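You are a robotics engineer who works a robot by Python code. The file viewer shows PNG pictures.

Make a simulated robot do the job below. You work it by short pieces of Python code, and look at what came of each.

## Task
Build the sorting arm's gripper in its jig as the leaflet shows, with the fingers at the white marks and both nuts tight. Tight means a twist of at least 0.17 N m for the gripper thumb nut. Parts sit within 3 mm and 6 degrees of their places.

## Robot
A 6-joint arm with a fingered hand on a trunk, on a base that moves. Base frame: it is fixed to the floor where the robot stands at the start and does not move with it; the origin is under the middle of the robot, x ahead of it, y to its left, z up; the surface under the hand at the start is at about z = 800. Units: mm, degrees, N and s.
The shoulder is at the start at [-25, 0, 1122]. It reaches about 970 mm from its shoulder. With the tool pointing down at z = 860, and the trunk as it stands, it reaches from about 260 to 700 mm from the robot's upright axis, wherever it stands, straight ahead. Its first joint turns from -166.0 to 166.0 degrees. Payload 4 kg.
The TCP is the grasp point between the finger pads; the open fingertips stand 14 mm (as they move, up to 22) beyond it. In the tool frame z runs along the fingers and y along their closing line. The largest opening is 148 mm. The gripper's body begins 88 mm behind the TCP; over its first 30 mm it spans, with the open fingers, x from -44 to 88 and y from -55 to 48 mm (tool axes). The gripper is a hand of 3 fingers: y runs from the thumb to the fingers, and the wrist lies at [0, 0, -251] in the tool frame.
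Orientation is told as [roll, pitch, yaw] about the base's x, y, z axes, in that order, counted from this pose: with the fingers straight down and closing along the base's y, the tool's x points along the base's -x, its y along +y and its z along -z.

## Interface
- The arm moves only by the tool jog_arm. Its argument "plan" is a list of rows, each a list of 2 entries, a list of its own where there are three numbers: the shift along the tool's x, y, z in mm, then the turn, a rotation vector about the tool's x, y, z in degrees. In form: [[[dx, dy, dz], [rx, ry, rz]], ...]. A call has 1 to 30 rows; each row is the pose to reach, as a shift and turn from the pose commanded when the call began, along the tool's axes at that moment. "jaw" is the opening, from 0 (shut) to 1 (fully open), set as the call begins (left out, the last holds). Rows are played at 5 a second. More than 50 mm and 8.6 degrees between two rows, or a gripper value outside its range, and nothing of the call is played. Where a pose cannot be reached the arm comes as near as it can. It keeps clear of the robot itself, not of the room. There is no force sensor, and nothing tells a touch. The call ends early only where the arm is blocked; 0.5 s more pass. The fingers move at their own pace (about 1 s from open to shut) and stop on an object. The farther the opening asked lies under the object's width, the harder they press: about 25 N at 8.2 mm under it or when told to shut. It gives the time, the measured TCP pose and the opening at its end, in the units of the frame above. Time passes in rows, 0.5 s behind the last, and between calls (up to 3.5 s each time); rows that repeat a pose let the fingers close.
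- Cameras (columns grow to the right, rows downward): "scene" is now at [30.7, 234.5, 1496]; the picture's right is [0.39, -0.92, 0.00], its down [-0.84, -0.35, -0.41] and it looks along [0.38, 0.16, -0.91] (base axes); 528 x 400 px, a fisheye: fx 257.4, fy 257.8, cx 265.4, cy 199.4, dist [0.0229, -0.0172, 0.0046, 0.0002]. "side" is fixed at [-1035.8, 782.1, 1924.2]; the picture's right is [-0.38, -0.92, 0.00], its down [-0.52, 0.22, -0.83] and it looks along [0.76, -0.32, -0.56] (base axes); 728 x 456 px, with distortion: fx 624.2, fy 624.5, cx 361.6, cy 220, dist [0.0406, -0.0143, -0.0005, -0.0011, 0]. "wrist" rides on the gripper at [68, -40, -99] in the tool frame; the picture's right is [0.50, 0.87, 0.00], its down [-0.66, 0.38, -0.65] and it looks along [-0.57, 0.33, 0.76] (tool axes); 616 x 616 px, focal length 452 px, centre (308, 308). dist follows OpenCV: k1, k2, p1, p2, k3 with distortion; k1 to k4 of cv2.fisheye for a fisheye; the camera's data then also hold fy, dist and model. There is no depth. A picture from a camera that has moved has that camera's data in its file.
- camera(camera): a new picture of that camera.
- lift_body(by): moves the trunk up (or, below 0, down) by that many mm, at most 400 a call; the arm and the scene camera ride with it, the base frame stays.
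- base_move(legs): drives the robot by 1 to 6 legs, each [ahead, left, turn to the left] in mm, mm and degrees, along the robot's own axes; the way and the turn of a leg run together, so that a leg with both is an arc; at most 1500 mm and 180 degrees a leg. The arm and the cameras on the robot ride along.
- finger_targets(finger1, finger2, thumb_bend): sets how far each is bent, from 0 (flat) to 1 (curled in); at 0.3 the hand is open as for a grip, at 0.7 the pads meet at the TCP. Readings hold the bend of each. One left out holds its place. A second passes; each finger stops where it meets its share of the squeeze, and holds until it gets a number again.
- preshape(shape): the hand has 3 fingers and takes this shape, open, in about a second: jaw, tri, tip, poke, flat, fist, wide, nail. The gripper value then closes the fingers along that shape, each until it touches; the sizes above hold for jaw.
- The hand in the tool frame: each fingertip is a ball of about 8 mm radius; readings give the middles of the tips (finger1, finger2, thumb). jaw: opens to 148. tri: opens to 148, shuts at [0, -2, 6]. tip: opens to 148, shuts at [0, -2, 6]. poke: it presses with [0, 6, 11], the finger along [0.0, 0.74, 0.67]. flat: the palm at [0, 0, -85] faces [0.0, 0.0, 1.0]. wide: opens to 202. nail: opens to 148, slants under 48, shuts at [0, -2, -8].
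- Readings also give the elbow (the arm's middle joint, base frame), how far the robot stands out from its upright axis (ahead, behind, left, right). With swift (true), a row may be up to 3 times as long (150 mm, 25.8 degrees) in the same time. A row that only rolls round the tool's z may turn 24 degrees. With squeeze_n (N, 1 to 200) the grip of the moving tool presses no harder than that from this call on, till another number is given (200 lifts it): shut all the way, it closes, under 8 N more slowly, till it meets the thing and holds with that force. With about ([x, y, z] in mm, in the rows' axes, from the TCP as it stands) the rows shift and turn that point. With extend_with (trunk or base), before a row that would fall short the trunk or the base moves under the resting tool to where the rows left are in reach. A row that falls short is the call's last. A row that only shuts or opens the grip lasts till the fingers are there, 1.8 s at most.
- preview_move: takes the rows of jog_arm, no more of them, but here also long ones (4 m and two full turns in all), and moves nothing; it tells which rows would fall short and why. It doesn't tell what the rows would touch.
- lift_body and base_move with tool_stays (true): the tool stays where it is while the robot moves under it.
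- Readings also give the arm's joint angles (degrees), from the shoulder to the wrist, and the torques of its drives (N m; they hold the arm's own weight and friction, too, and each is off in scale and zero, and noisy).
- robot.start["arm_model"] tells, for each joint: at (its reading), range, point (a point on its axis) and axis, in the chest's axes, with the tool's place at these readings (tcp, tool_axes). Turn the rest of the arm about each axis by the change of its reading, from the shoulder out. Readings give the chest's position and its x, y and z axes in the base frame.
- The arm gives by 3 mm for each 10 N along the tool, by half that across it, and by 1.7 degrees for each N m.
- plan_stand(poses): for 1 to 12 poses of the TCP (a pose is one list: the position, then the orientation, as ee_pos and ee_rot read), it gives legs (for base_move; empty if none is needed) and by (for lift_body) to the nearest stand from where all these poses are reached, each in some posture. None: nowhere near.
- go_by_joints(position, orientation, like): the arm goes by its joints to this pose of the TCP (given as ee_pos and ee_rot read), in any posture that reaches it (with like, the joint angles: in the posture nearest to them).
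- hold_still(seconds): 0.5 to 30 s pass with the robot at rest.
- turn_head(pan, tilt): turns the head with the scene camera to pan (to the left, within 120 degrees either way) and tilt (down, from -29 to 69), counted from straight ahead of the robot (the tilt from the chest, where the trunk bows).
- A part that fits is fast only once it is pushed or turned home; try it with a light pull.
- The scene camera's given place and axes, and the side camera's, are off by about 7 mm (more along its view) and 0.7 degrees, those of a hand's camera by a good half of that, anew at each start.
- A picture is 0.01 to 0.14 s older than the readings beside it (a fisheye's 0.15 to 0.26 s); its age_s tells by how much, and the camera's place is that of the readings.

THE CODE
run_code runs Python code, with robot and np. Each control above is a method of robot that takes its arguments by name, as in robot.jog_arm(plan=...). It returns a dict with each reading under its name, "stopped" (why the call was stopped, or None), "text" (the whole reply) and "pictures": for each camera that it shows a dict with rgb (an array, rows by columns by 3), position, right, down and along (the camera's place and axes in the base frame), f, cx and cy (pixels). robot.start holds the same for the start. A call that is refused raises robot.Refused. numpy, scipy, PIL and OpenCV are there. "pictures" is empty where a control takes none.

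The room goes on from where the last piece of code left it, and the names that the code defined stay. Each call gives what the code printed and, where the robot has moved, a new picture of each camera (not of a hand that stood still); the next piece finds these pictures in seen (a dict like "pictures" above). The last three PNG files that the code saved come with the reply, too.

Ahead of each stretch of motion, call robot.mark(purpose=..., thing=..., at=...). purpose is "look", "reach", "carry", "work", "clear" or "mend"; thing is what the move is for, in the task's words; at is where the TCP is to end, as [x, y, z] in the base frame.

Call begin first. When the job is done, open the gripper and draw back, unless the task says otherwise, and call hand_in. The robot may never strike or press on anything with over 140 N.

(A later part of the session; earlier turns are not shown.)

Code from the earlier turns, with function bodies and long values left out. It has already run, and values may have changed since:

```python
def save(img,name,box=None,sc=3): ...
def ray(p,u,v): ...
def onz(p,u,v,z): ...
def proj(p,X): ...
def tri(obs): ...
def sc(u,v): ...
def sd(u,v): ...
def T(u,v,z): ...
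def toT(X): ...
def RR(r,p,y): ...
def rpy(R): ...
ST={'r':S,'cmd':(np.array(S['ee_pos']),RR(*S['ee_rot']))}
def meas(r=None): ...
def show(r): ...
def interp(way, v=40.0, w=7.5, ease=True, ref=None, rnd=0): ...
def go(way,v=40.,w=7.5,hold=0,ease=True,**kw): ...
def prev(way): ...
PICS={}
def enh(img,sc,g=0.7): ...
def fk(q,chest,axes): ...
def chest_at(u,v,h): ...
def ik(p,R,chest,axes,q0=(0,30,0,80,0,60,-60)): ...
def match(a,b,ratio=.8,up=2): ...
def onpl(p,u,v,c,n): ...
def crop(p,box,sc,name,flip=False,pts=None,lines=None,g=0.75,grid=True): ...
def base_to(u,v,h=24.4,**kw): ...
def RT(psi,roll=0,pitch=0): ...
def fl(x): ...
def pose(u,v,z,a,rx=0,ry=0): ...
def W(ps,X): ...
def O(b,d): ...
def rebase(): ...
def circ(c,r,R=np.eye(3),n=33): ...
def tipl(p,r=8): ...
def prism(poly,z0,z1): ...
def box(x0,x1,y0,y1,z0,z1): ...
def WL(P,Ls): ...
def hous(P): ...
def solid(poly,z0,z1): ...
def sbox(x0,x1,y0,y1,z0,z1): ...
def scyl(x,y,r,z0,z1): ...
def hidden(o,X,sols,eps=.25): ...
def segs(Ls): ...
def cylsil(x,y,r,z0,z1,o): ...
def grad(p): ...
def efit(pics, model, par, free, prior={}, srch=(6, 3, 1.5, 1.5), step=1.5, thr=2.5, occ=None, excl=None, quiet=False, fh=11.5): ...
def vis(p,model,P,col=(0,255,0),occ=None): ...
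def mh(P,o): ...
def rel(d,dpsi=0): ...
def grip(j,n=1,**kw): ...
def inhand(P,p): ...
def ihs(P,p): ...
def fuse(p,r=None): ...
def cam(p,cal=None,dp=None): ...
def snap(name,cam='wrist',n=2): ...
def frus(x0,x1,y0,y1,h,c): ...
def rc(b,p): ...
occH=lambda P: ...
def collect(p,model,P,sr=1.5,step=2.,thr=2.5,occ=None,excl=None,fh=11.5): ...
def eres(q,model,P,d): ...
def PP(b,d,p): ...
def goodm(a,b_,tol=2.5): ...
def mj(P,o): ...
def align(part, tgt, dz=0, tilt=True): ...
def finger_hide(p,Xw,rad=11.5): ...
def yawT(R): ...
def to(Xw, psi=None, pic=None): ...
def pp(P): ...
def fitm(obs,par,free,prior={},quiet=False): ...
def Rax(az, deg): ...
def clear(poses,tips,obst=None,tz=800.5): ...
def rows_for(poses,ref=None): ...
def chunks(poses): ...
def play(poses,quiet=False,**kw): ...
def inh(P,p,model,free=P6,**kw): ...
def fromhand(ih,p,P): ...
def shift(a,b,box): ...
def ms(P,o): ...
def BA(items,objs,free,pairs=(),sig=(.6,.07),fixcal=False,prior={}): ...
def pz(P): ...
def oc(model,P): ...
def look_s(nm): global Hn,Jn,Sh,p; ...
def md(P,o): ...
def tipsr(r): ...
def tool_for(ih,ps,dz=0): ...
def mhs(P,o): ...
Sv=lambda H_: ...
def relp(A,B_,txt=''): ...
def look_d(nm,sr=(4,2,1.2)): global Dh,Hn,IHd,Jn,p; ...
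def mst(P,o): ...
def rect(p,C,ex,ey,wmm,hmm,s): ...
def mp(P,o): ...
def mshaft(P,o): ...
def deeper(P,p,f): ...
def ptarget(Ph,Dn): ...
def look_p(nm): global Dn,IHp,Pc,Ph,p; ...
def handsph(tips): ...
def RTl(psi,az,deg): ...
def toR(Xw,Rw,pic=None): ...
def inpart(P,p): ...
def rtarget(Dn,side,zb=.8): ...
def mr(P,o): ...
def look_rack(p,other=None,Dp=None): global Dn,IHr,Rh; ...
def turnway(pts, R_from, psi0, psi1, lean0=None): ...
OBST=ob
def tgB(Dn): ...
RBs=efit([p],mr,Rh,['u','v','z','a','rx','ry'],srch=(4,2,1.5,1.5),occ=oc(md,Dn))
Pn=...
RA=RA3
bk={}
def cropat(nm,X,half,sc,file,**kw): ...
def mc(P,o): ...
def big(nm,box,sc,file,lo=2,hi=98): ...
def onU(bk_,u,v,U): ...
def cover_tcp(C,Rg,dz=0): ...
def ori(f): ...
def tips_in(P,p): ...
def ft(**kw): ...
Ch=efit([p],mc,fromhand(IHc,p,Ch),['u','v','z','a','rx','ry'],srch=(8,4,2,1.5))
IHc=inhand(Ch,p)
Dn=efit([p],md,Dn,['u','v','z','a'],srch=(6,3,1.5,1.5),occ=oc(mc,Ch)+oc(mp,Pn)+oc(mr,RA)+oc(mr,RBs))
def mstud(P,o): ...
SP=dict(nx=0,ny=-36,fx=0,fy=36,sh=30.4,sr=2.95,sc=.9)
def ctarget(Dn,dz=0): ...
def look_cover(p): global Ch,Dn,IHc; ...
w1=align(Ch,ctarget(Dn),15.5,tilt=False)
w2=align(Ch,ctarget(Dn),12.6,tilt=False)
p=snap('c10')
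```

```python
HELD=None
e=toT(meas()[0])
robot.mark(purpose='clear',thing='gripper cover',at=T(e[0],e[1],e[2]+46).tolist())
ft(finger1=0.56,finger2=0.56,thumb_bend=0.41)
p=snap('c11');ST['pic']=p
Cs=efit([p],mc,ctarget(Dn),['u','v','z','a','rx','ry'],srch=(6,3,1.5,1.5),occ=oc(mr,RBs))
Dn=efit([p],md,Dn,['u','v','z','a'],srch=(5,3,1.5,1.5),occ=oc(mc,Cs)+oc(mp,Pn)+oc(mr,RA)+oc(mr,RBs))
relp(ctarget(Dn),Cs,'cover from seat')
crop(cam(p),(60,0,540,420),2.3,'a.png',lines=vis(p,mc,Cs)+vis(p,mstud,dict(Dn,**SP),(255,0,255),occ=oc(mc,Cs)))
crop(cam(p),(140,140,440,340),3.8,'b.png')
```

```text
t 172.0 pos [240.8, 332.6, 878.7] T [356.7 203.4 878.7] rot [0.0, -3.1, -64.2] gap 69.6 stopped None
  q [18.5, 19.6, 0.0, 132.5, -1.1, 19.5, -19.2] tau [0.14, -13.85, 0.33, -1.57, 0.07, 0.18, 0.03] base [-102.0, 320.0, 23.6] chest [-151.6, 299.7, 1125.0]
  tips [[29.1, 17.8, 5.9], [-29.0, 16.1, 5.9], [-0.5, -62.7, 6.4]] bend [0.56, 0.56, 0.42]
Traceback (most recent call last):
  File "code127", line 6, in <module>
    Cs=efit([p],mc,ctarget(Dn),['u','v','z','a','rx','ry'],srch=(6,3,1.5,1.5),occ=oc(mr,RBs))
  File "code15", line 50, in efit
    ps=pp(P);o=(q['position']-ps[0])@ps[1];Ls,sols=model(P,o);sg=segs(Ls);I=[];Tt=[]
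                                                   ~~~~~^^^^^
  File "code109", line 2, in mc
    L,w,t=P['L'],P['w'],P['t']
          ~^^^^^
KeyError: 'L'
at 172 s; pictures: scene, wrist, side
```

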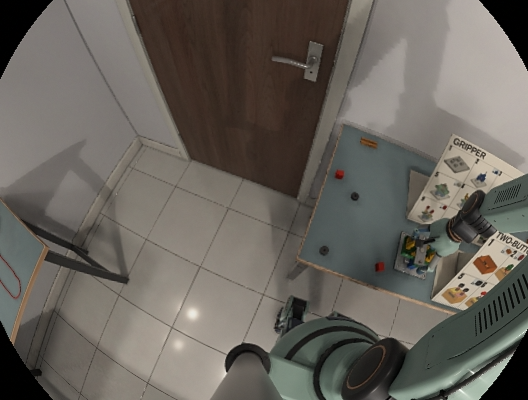

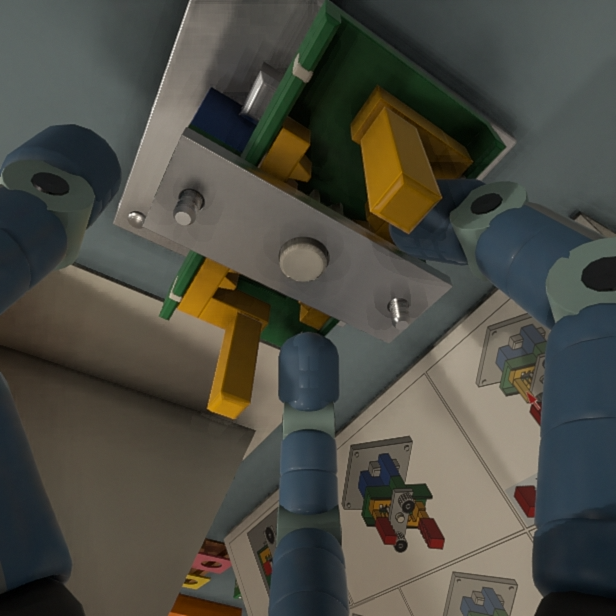

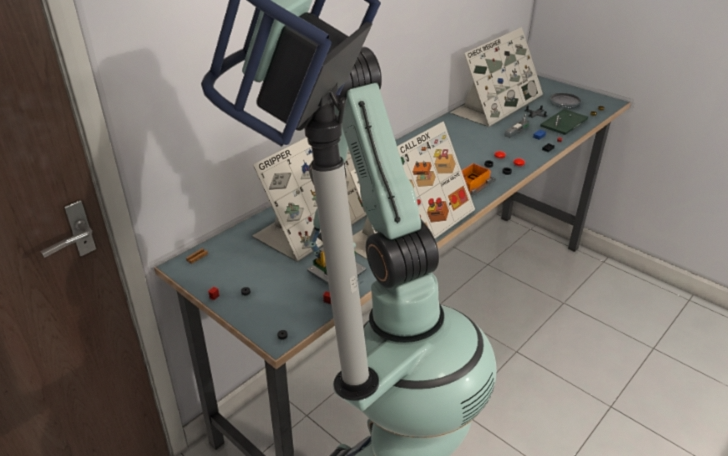

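```python
Cs=efit([p],mc,dict(Ch,**ctarget(Dn)),['u','v','z','a','rx','ry'],srch=(6,3,1.5,1.5),occ=oc(mr,RBs))
Dn=efit([p],md,Dn,['u','v','z','a'],srch=(5,3,1.5,1.5),occ=oc(mc,Cs)+oc(mp,Pn)+oc(mr,RA)+oc(mr,RBs))
relp(ctarget(Dn),Cs,'cover from seat')
crop(cam(p),(120,100,470,360),3.3,'a.png',lines=vis(p,mc,Cs)+vis(p,mstud,dict(Dn,**SP),(255,0,255),occ=oc(mc,Cs)))
bk['s2']=cropat('s2',T(277,470,808),50,9,'b.png');bk['c0']=cropat('c0',T(470,431,808),50,9,'c.png')
```

```text
u=354.77(0.04), v=203.86(0.10), z=858.64(0.14), a=-0.13(0.11), rx=0.19(0.19), ry=-0.75(0.19) | n 268 med 0.26
u=354.51(0.03), v=204.19(0.03), z=841.63(0.13), a=-90.62(0.03) | n 262 med 0.32
cover from seat [0.19, -0.28, -0.29] [0.19, -0.75, -0.39]
at 172 s; pictures: a.png, b.png, c.png
```

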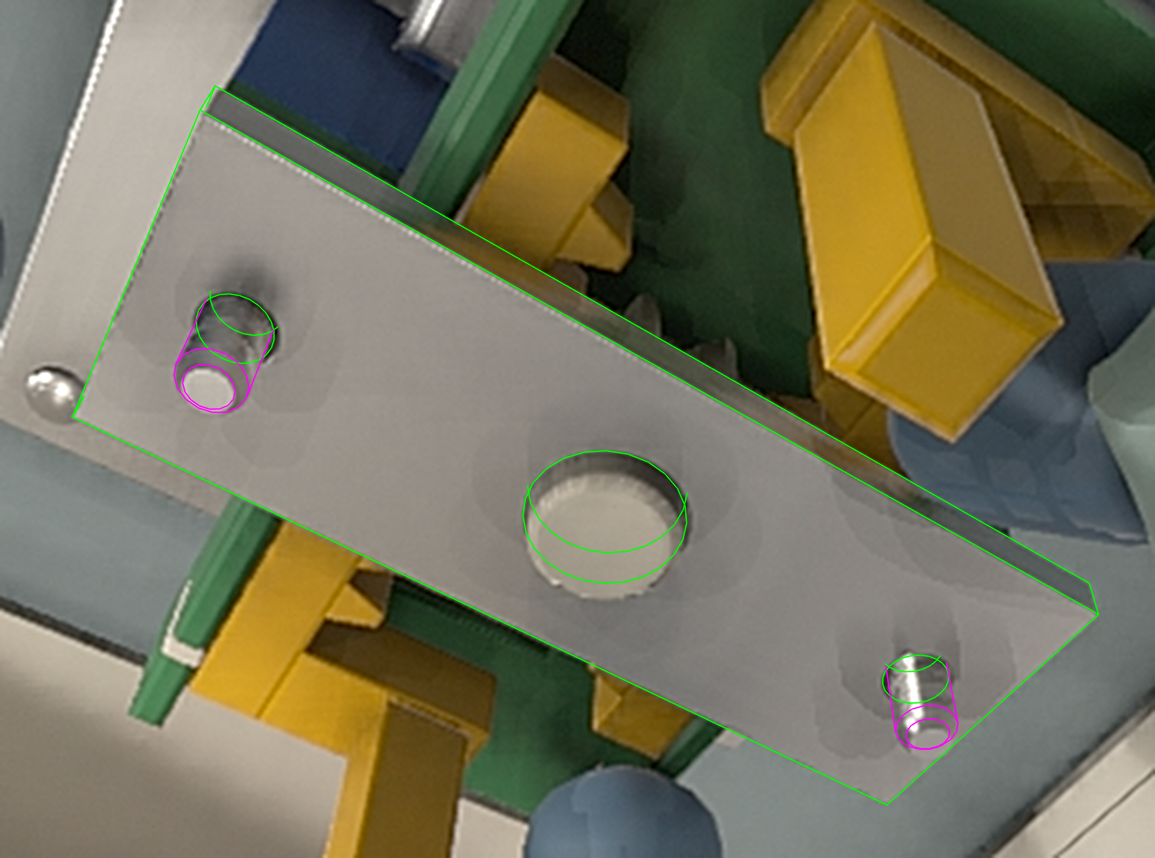

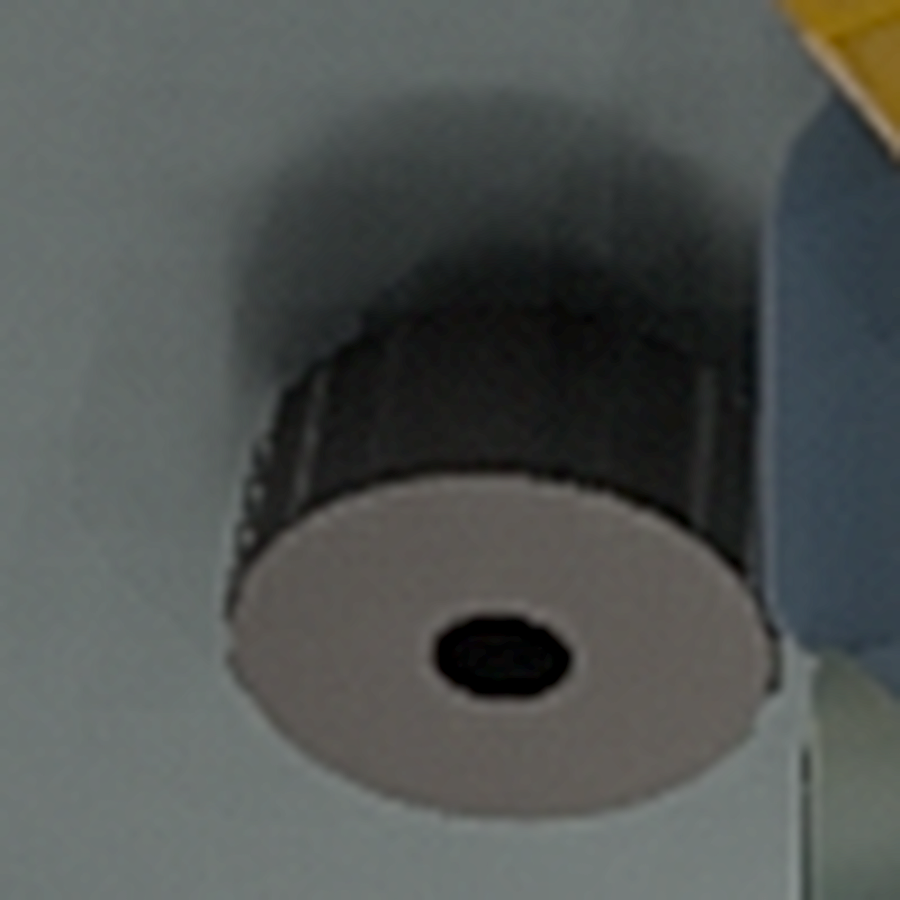

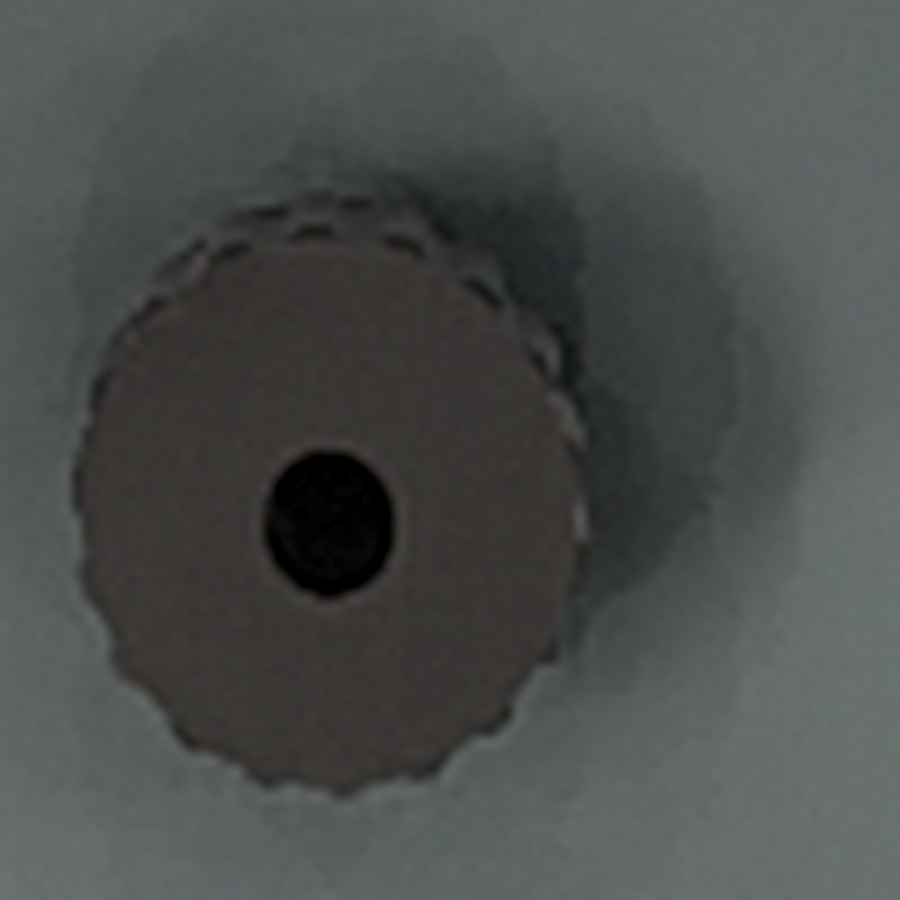

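```python
def mn(P,o):
    R_,h=P['R'],P['h']
    Ls=[circ((0,0,h),R_-P.get('ct',.15),n=37),circ((0,0,0),R_,n=37),circ((0,0,h),P['rh'],n=17)]+cylsil(0,0,R_+.15,1,h-1,o)
    return Ls,[solid(circ((0,0,0),R_-.35,n=25)[:-1,:2],0,h)]
t=toT(onz(*bk['s2'](503,657),813))
NB=dict(u=t[0],v=t[1],z=800.5,a=0,R=12,h=12.5,rh=3,rx=0,ry=0)
NB=efit([PICS[k] for k in('s1','s2','s3')],mn,NB,['u','v','h','R','rh'],srch=(6,3,1.5,1.5),step=1)
t=toT(onz(*bk['c0'](331,524),800.5+NB['h']))
NA=efit([PICS['c0']],mn,dict(NB,u=t[0],v=t[1]),['u','v','R'],srch=(4,2,1.5,1.5),step=1)
for nm in('d1','d2','d3','v1'):
    q=cam(PICS[nm]);print(nm,np.round(proj(q,np.array([T(NA['u'],NA['v'],813),T(NB['u'],NB['v'],813)]))).tolist(),np.round(toT(q['position'])))
cropat('s2',T(277,470,808),50,9,'b.png',lines=vis(PICS['s2'],mn,NB));cropat('s1',T(277,470,808),50,9,'a.png',lines=vis(PICS['s1'],mn,NB));cropat('c0',T(470,431,808),50,9,'c.png',lines=vis(PICS['c0'],mn,NA))
for k in robot.start['arm_model']:
    print(k,robot.start['arm_model'][k] if not isinstance(robot.start['arm_model'][k],list) or len(str(robot.start['arm_model'][k]))<200 else [j.get('range') for j in robot.start['arm_model'][k]])
```

```text
u=270.76(0.12), v=468.36(0.05), h=13.40(0.11), R=12.11(0.04), rh=2.84(0.08) | n 321 med 0.34
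u=463.17(0.05), v=430.18(0.06), R=12.08(0.04) | n 140 med 0.39
d1 [[108.0, 448.0], [99.0, 578.0]] [687. 349. 947.]
d2 [[90.0, 495.0], [89.0, 618.0]] [681. 349. 919.]
d3 [[90.0, 494.0], [89.0, 618.0]] [681. 350. 919.]
v1 [[66.0, 338.0], [-234.0, 371.0]] [655. 554. 997.]
at [5.2, 3.28, 0.0, 106.54, 0.8, 62.4, -95.52]
range [[-164.0, 164.0], [-84.0, 118.0], [0.0, 0.0], [2.0, 147.0], [-164.0, 164.0], [-115.0, 115.0], [-172.0, 172.0]]
point [[30.0, 0.0, -167.5], [30.0, 0.0, 0.0], [36.4, -0.6, 112.1], [89.1, -5.4, 371.6], [205.6, -16.0, 369.9], [425.8, -36.0, 290.2], [435.3, -36.0, 220.8]]
axis [[0.0, 0.0, -1.0], [0.0907, 0.9959, 0.0], [0.0, 0.0, 0.0], [0.0907, 0.9959, 0.0], [0.9369, -0.0853, -0.3391], [0.0954, 0.9954, 0.0131], [0.136, 0.0, -0.9907]]
slides [False, False, False, False, False, False, False]
tcp [459.9, -36.0, 41.8]
tool_axes [[-0.9907, 0.0, -0.136], [0.0, 1.0, 0.0], [0.136, 0.0, -0.9907]]
at 172 s; pictures: b.png, a.png, c.png
```

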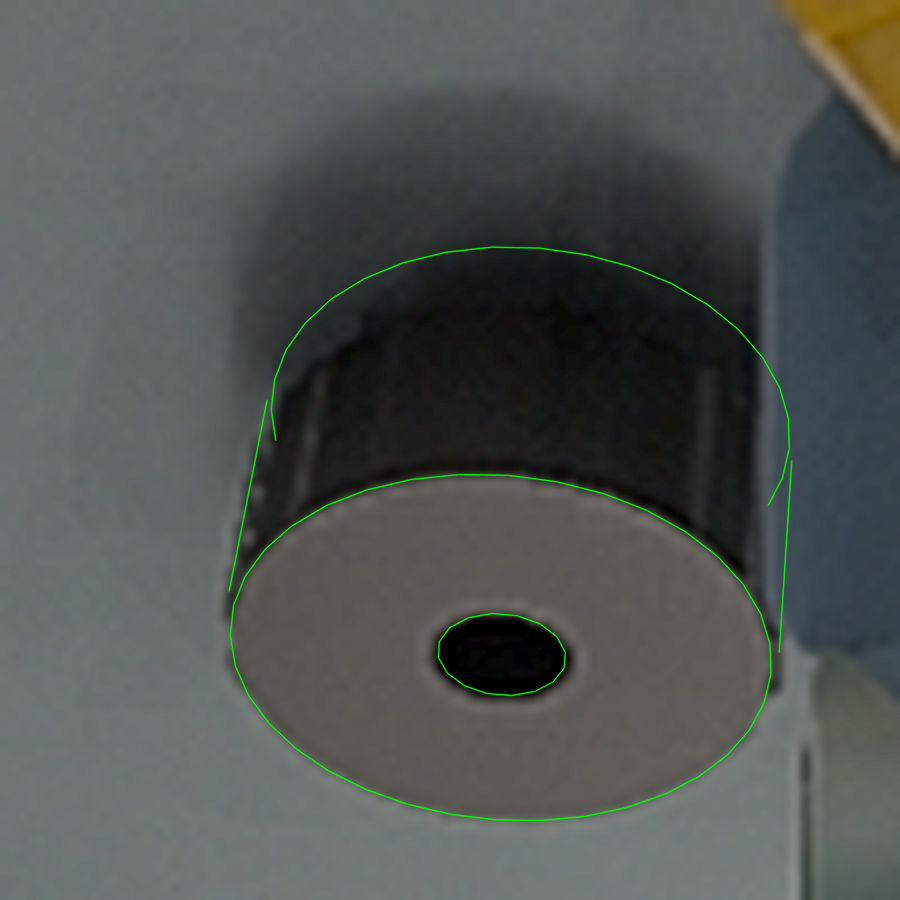

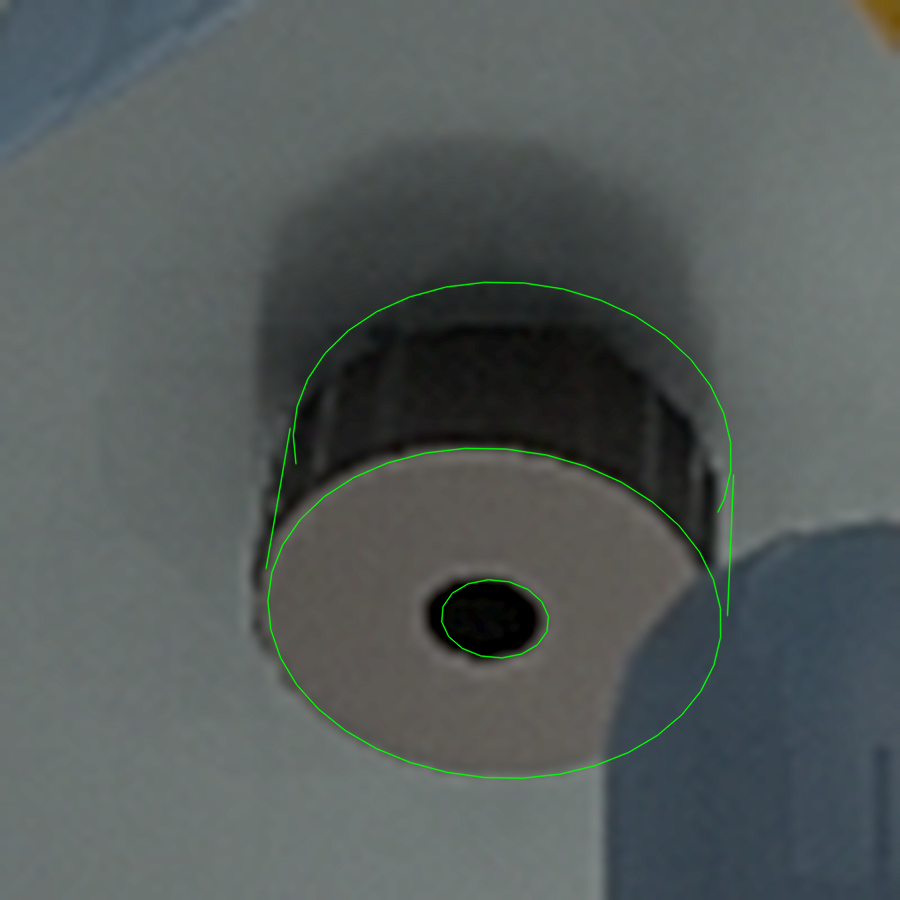

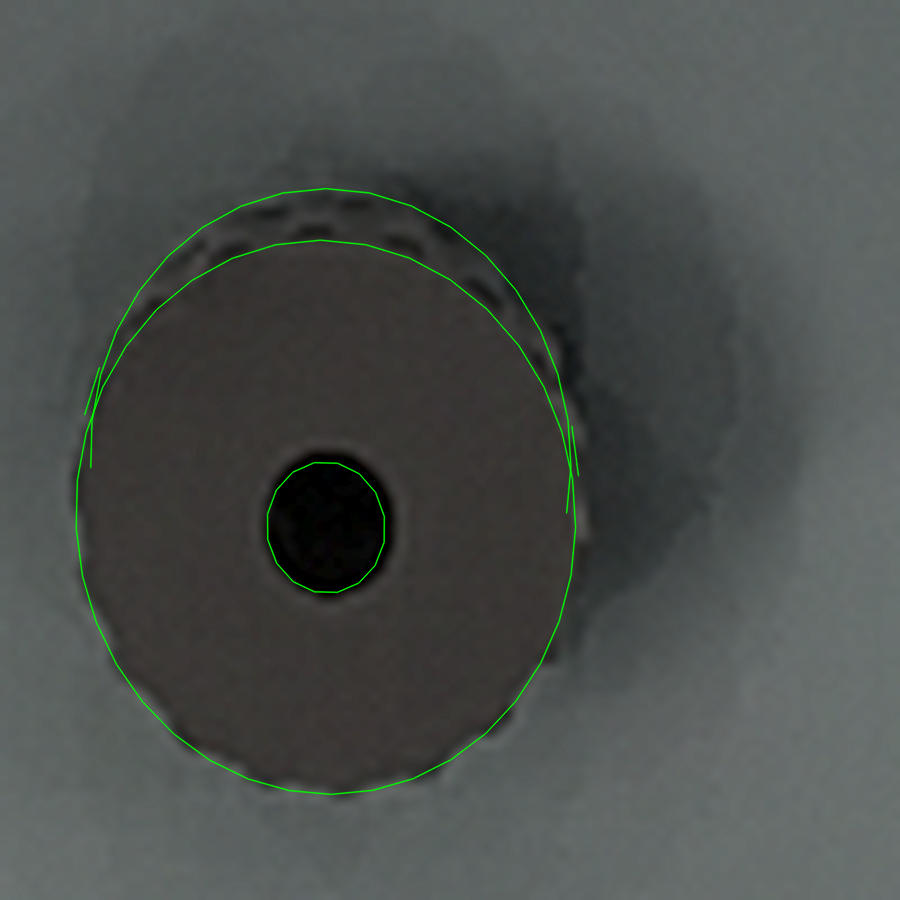

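```python
go([rel((0,0,30)),rel((-2,0,48))],v=14)
p=snap('c12');ST['pic']=p
robot.mark(purpose='reach',thing='gripper thumb nut',at=T(NB['u'],NB['v'],816).tolist())
Rkeep=ST['cmd'][1]
r=base_to(-6,333.6,23.6)
p=snap('c13');ST['pic']=p
for nm in('c12','c13'):
    q=PICS[nm]
    C_=efit([q],mc,Cs,['u','v','z','a'],srch=(8,4,2,1.5),occ=oc(mr,RBs))
crop(cam(PICS['c12']),(120,0,520,360),2.8,'a.png');crop(cam(p),(120,0,616,400),2.2,'b.png',lines=vis(p,mc,C_))
```

```text
t 173.3 pos [239.1, 332.5, 926.9] T [355.1 204.  926.9] rot [0.0, -3.1, -64.2] gap 69.8 stopped None
  q [19.0, 12.0, 0.0, 132.0, -0.7, 27.5, -20.3] tau [0.59, -12.99, 0.4, -2.13, 0.07, 0.24, -0.03] base [-102.0, 320.0, 23.6] chest [-151.5, 299.8, 1125.0]
  tips [[29.1, 17.8, 5.9], [-29.1, 16.5, 5.7], [-0.5, -62.7, 6.4]] bend [0.56, 0.56, 0.42]
t 174.8 pos [198.2, 314.2, 926.8] T [310.3 204.3 926.8] rot [0.0, -3.1, -64.2] gap 69.8 stopped None
  q [19.1, 12.0, 0.0, 132.0, -0.7, 27.5, -20.3] tau [0.04, -12.28, 0.36, -2.3, 0.01, 0.19, 0.08] base [-141.2, 303.7, 23.8] chest [-192.2, 280.9, 1125.3]
  tips [[29.1, 17.8, 5.9], [-29.1, 16.5, 5.7], [-0.5, -62.7, 6.4]] bend [0.56, 0.56, 0.42]
base T [ -3.1 334.9   0. ]
u=354.51(0.04), v=203.46(0.07), z=858.44(0.16), a=-0.20(0.05) | n 275 med 0.22
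u=354.98(0.10), v=203.45(0.19), z=859.05(0.38), a=-0.26(0.11) | n 164 med 0.17
at 175 s; pictures: scene, wrist, side, a.png, b.png
```

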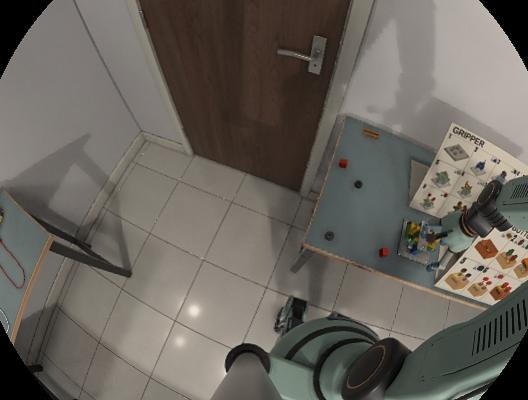

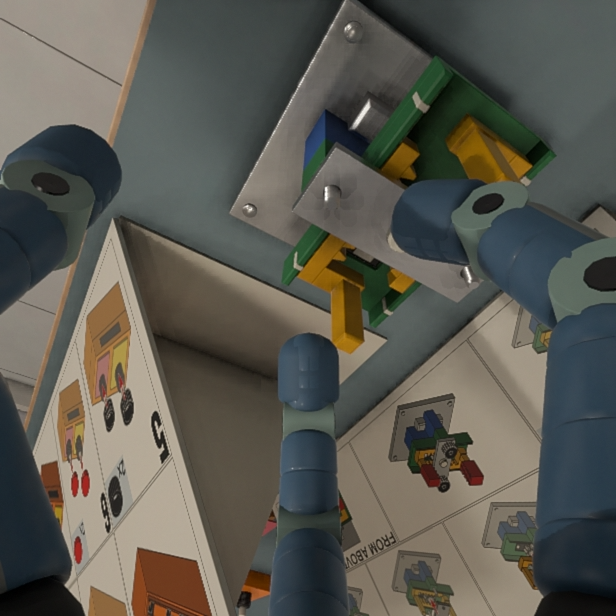

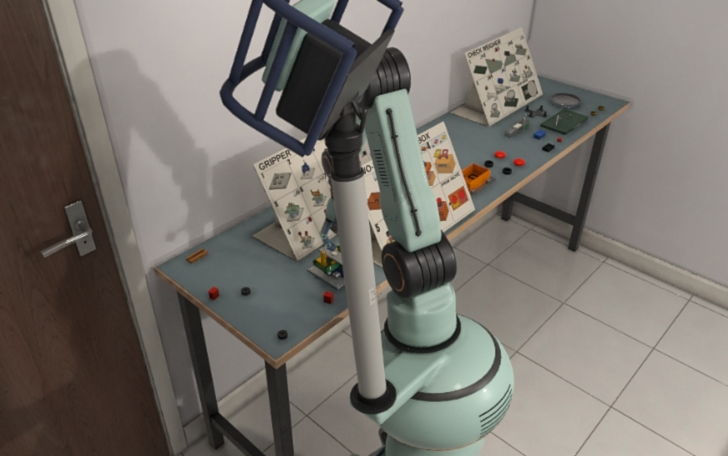

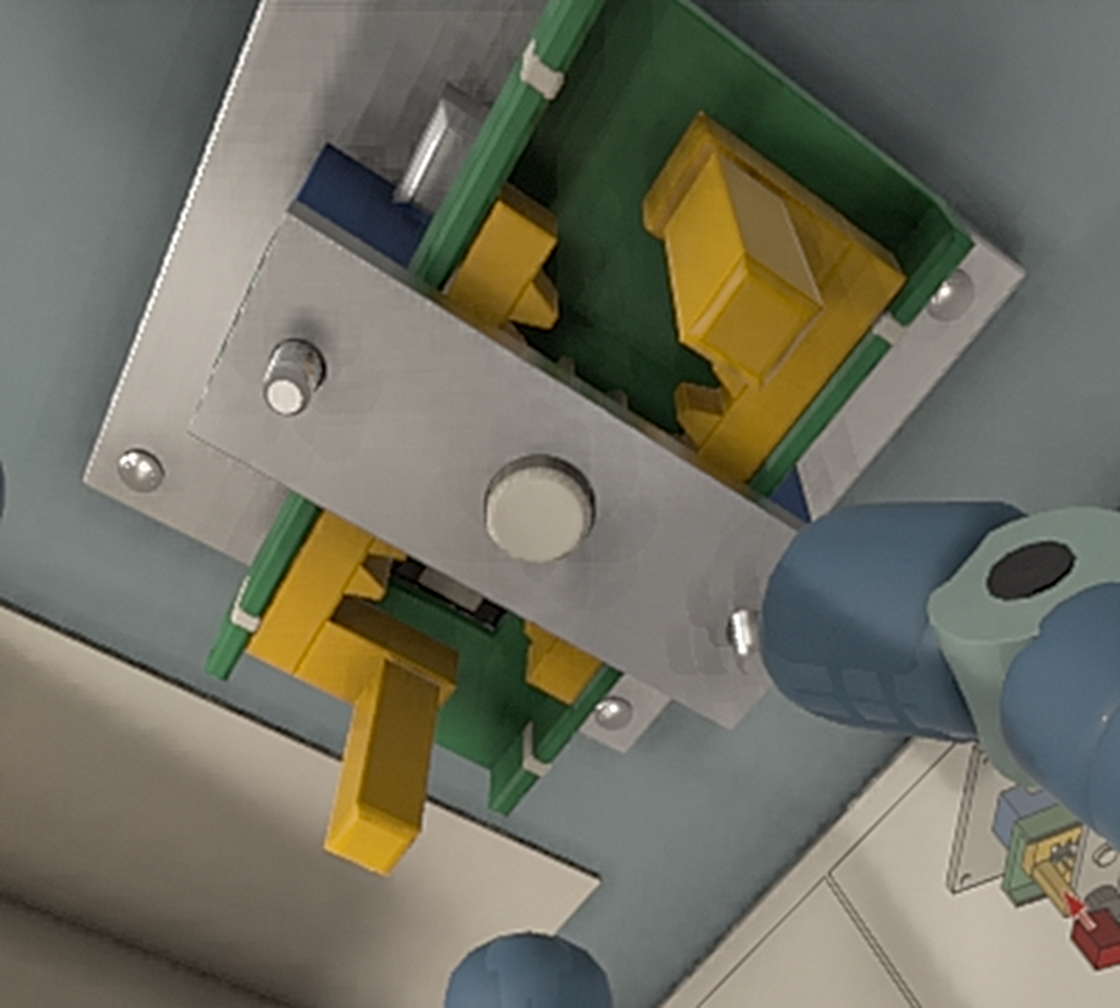

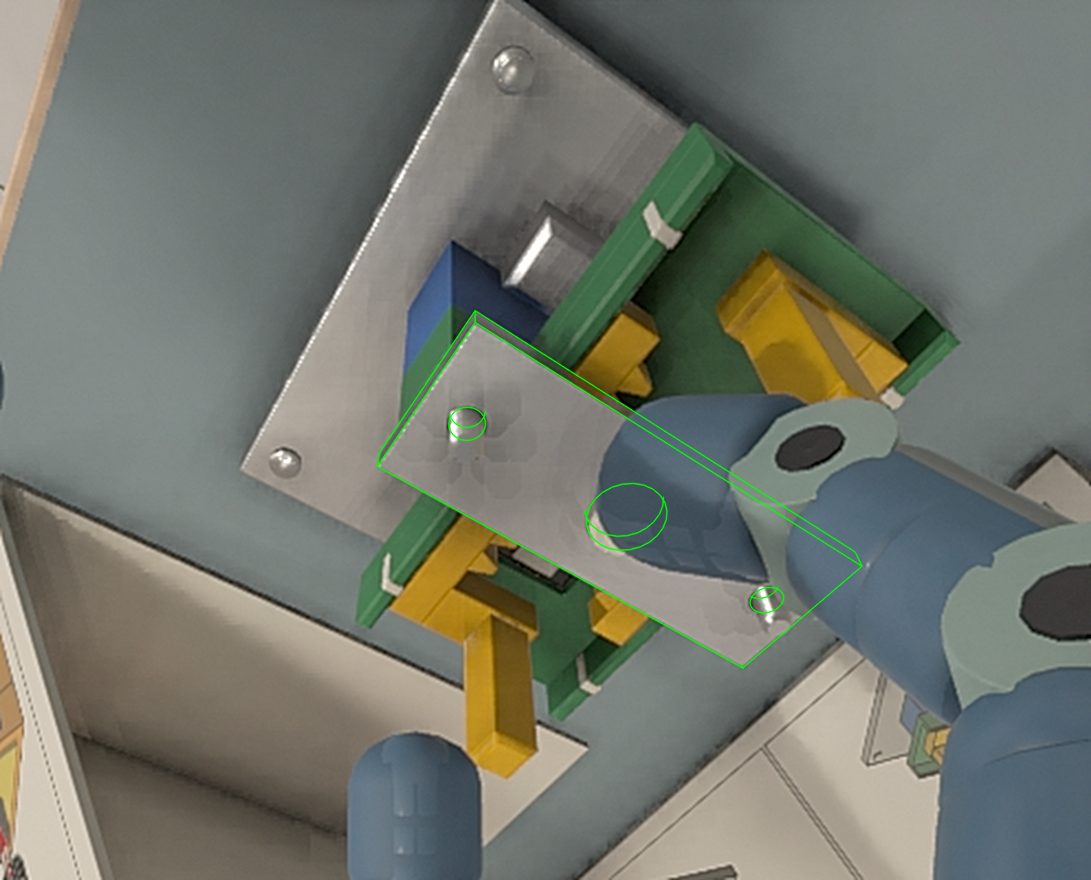

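```python
psi0=yawT(ST['cmd'][1]);print(psi0)
PS0=25.
way=turnway([(305,235,926,.1),(292,320,905,.45),(277,420,872,.82),(NB['u'],NB['v'],848,1)],ST['cmd'][1],psi0,PS0)
ps=interp(way,v=40,w=8);print(len(ps))
OBST.update(nutB=(270.8,468.4,12.5,814.5),nutA=(463.2,430.2,12.5,814.5))
clear(ps,tipsr(32))
r=play(ps,jaw=0.3)
p=snap('n1');ST['pic']=p
N1=efit([p],mn,NB,['u','v'],srch=(10,5,2,1.5),step=1)
cropat('n1',T(NB['u'],NB['v'],808),70,7,'a.png',lines=vis(p,mn,N1),g=.6)
```

```text
-88.6
16
{'table': (31.5, 15), 'studN': (40.8, 1), 'padB': (54.0, 9), 'nutB': (23.7, 15), 'postA': (30.1, 0), 'postB': (17.0, 3), 'leafC': (54.6, 0)}
t 178.4 pos [52.3, 539.0, 848.5] T [270.3 469.3 848.5] rot [-0.1, 0.2, 49.5] gap 44.6 stopped None
  q [-24.8, 22.5, 0.0, 138.1, -15.0, 12.9, -76.5] tau [-1.1, -13.55, 0.2, -1.07, 0.1, 0.17, 0.01] base [-141.4, 303.6, 23.8] chest [-192.5, 281.1, 1125.6]
  tips [[25.8, 15.5, 5.9], [-25.7, 14.9, 5.4], [-0.2, -30.0, 6.3]] bend [0.58, 0.58, 0.58]
u=269.37(0.06), v=467.52(0.05) | n 139 med 0.48
at 178 s; pictures: scene, wrist, side, a.png
```

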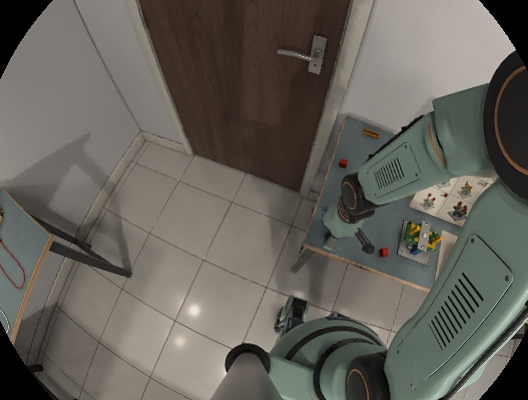

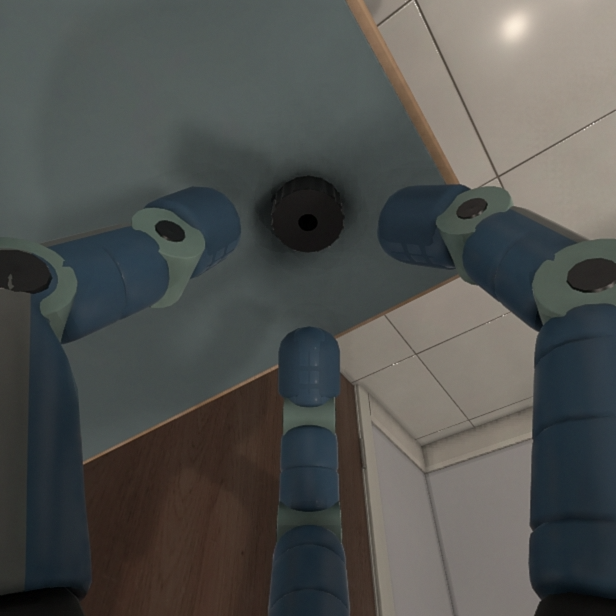

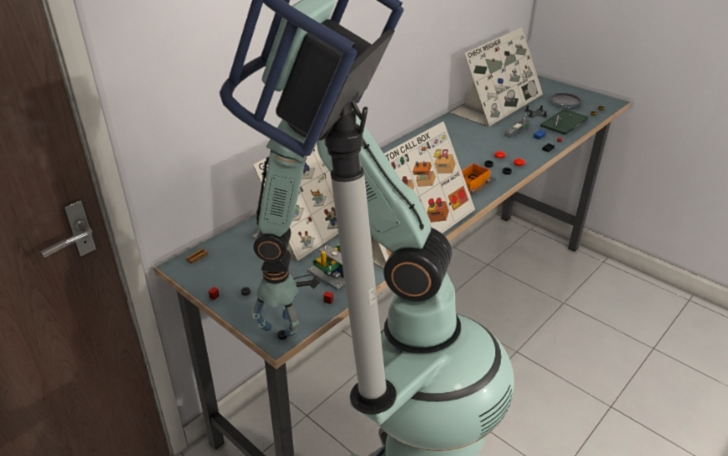

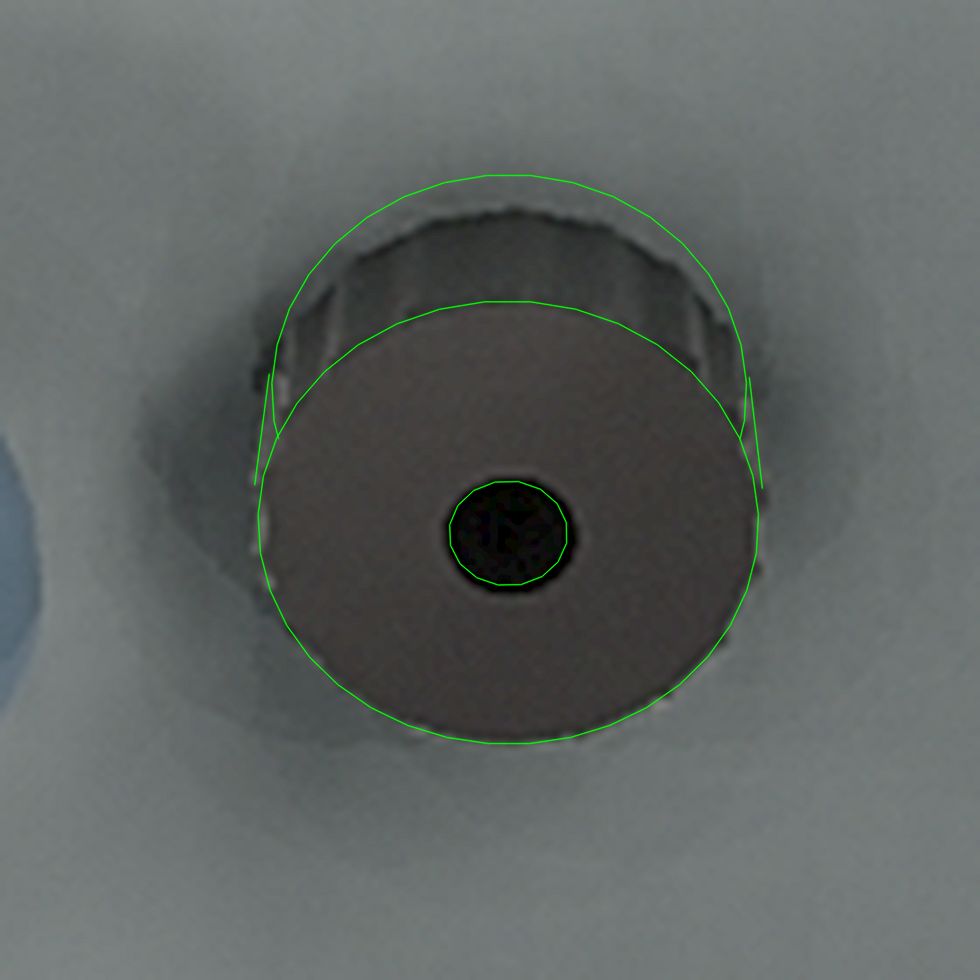

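```python
def mn(P,o):
    R_,h,hk=P['R'],P['h'],P['hk']
    Ls=[circ((0,0,h),R_-.1,n=37),circ((0,0,hk),R_+.2,n=37),circ((0,0,h),P['rh'],n=17)]+cylsil(0,0,R_+.25,hk+1,h-1,o)
    return Ls,[solid(circ((0,0,0),R_-.3,n=25)[:-1,:2],hk,h)]
NB.update(hk=3.6,R=12,rh=3.1)
items=[]
for nm in ['s1','s2','s3','n1']:
    Q=efit([PICS[nm]],mn,NB,['u','v'],srch=(6,3,1.5),step=1,quiet=True)
    items.append((nm,'n',mn,collect(PICS[nm],mn,Q,sr=1.5,step=1)))
cal_,dp_,Os=BA(items,{'n':NB},{'n':['u','v','h','hk','R','rh']},fixcal=True)
NS=Os['n']
N1=efit([p],mn,NS,['u','v'],srch=(6,3,1.5,1.5),step=1)
N1z=efit([p],mn,N1,['u','v','z'],srch=(2,1.5),step=1)
```

```text
cal [-0.56, 0.57, -0.8, 0.29, 0.14, 0.15] [0.0, 0.0, 0.0, 0.0, 0.0, 0.0] cost 27.2 499 max dp 0.53
n.u=269.92(0.47), n.v=468.63(0.34), n.h=12.38(0.57), n.hk=2.69(0.60), n.R=12.11(0.05), n.rh=2.95(0.07)
u=269.79(0.04), v=468.12(0.05) | n 137 med 0.37
u=269.99(0.09), v=468.50(0.13), z=799.67(0.29) | n 137 med 0.25
at 178 s; pictures: none, as the robot has not moved
```

```python
NS.update(R=12.08,h=12.8,hk=3.1,rh=2.98,z=800.2)
N1=efit([p],mn,NS,['u','v'],srch=(3,1.5,1.5),step=1)
w1=to(T(N1['u'],N1['v'],834),PS0);w2=to(T(N1['u'],N1['v'],816.9),PS0)
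go([w1,w2],v=11)
p=snap('n2');ST['pic']=p
N2=efit([p],mn,N1,['u','v','z'],srch=(6,3,1.5,1.5),step=1)
print(inpart(N2,p),tips_in(N2,p).tolist())
cropat('n2',T(N1['u'],N1['v'],808),110,4.5,'a.png',lines=vis(p,mn,N2)+tipl(p),g=.6)
```

```text
u=269.72(0.04), v=468.08(0.04) | n 137 med 0.33
t 179.5 pos [51.7, 537.4, 817.6] T [269.1 468.  817.6] rot [0.0, 0.2, 49.5] gap 44.6 stopped None
  q [-24.2, 28.1, 0.0, 137.5, -23.3, 8.1, -68.5] tau [-1.27, -14.94, 0.34, -0.05, 0.02, 0.16, 0.05] base [-141.4, 303.6, 23.8] chest [-192.4, 281.3, 1125.6]
  tips [[25.8, 15.5, 5.9], [-25.7, 14.9, 5.4], [-0.2, -30.0, 6.3]] bend [0.58, 0.58, 0.58]
u=269.96(0.08), v=468.35(0.13), z=800.42(0.21) | n 131 med 0.26
[ 0.1 -0.4 11.2] [[-29.8, 2.7, 10.9], [17.1, 24.0, 11.2], [13.0, -27.5, 10.4]]
at 180 s; pictures: scene, wrist, side, a.png
```

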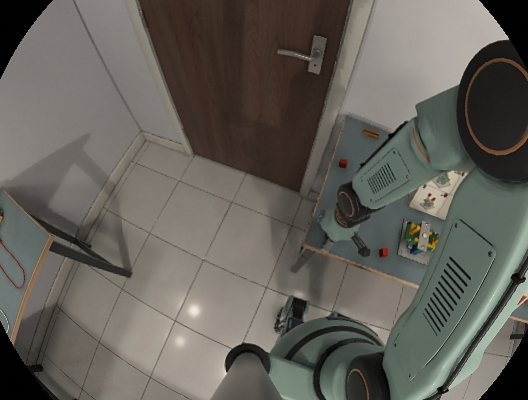

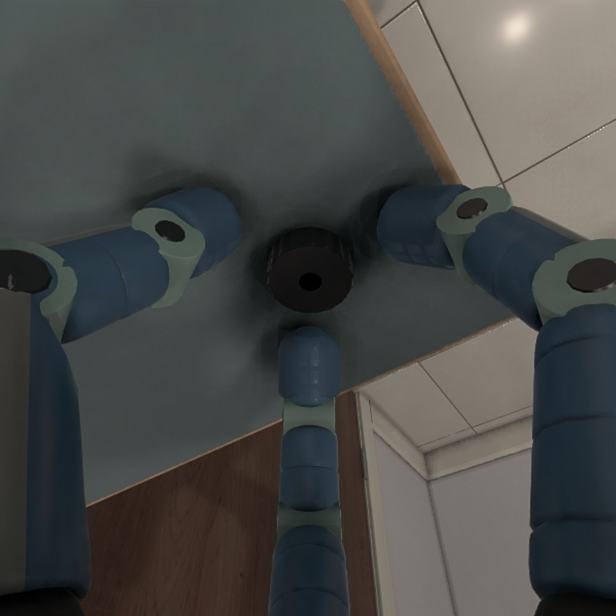

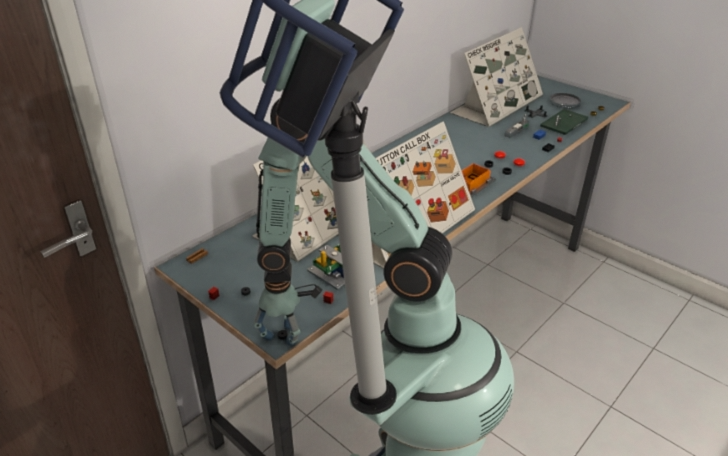

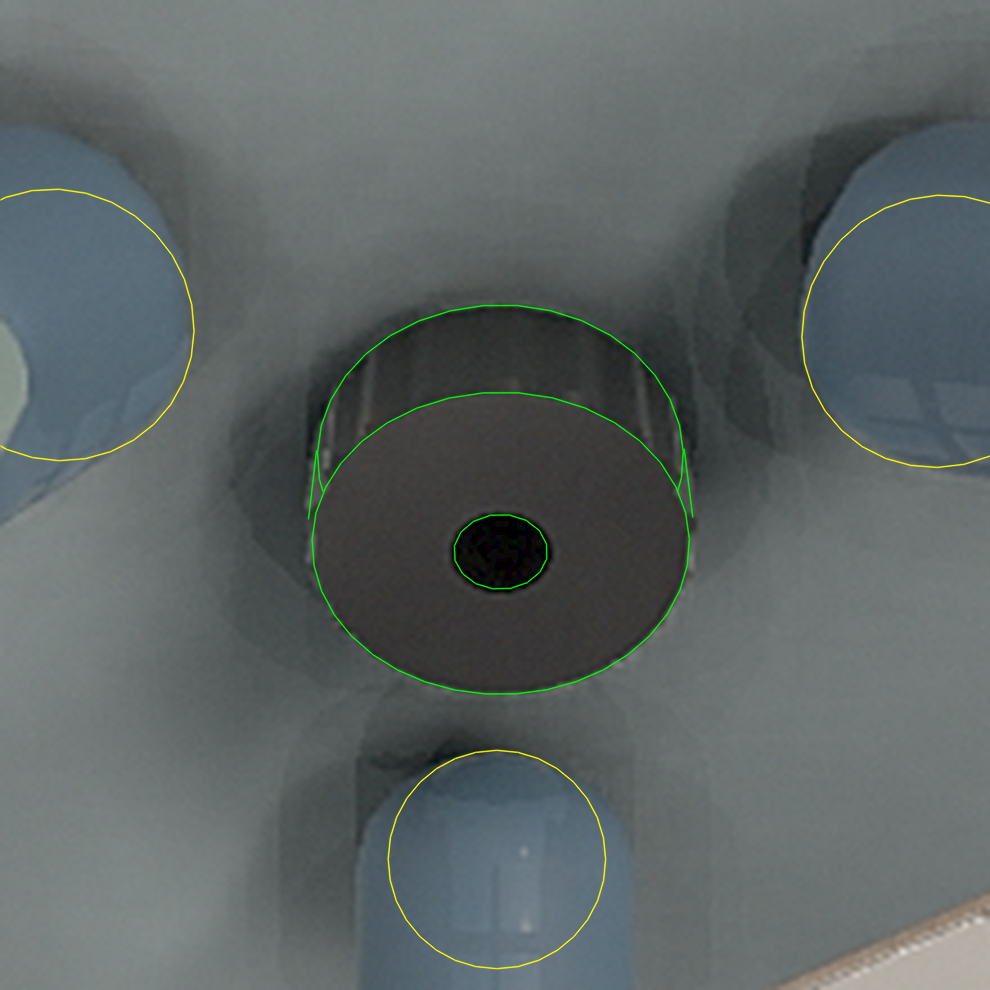

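```python
r=play([rel((0,0,-.4))]*4,jaw=0,squeeze_n=12)
p=snap('n3');ST['pic']=p
Nh=efit([p],mn,N2,['u','v','z'],srch=(6,3,1.5,1.5),step=1)
print(inpart(Nh,p),tips_in(Nh,p).tolist());IHn=inhand(Nh,p);print(ihs(Nh,p))
cropat('n3',T(N1['u'],N1['v'],808),110,4.5,'a.png',lines=vis(p,mn,Nh)+tipl(p),g=.6)
```

```text
t 181.7 pos [51.6, 537.2, 817.3] T [268.9 467.9 817.3] rot [0.1, 0.1, 49.2] gap 20.1 stopped None
  q [-24.2, 28.2, 0.0, 137.6, -23.8, 7.9, -68.0] tau [-1.7, -14.52, 0.37, -0.32, 0.09, 0.2, 0.03] base [-141.4, 303.6, 23.8] chest [-192.4, 281.1, 1125.6]
  tips [[16.0, 8.5, 5.6], [-16.6, 8.6, 5.3], [-0.2, -15.1, 5.0]] bend [0.65, 0.65, 0.65]
u=268.79(0.15), v=470.00(0.22), z=800.56(0.33) | n 64 med 0.27
[ 1.  -2.3 10.6] [[-17.1, -1.3, 10.6], [12.4, 12.5, 10.8], [7.5, -15.9, 11.1]]
(array([-0.1,  2.5, 16.1]), array([-24.9,  -0.2,  -0. ]))
at 182 s; pictures: scene, wrist, side, a.png
```

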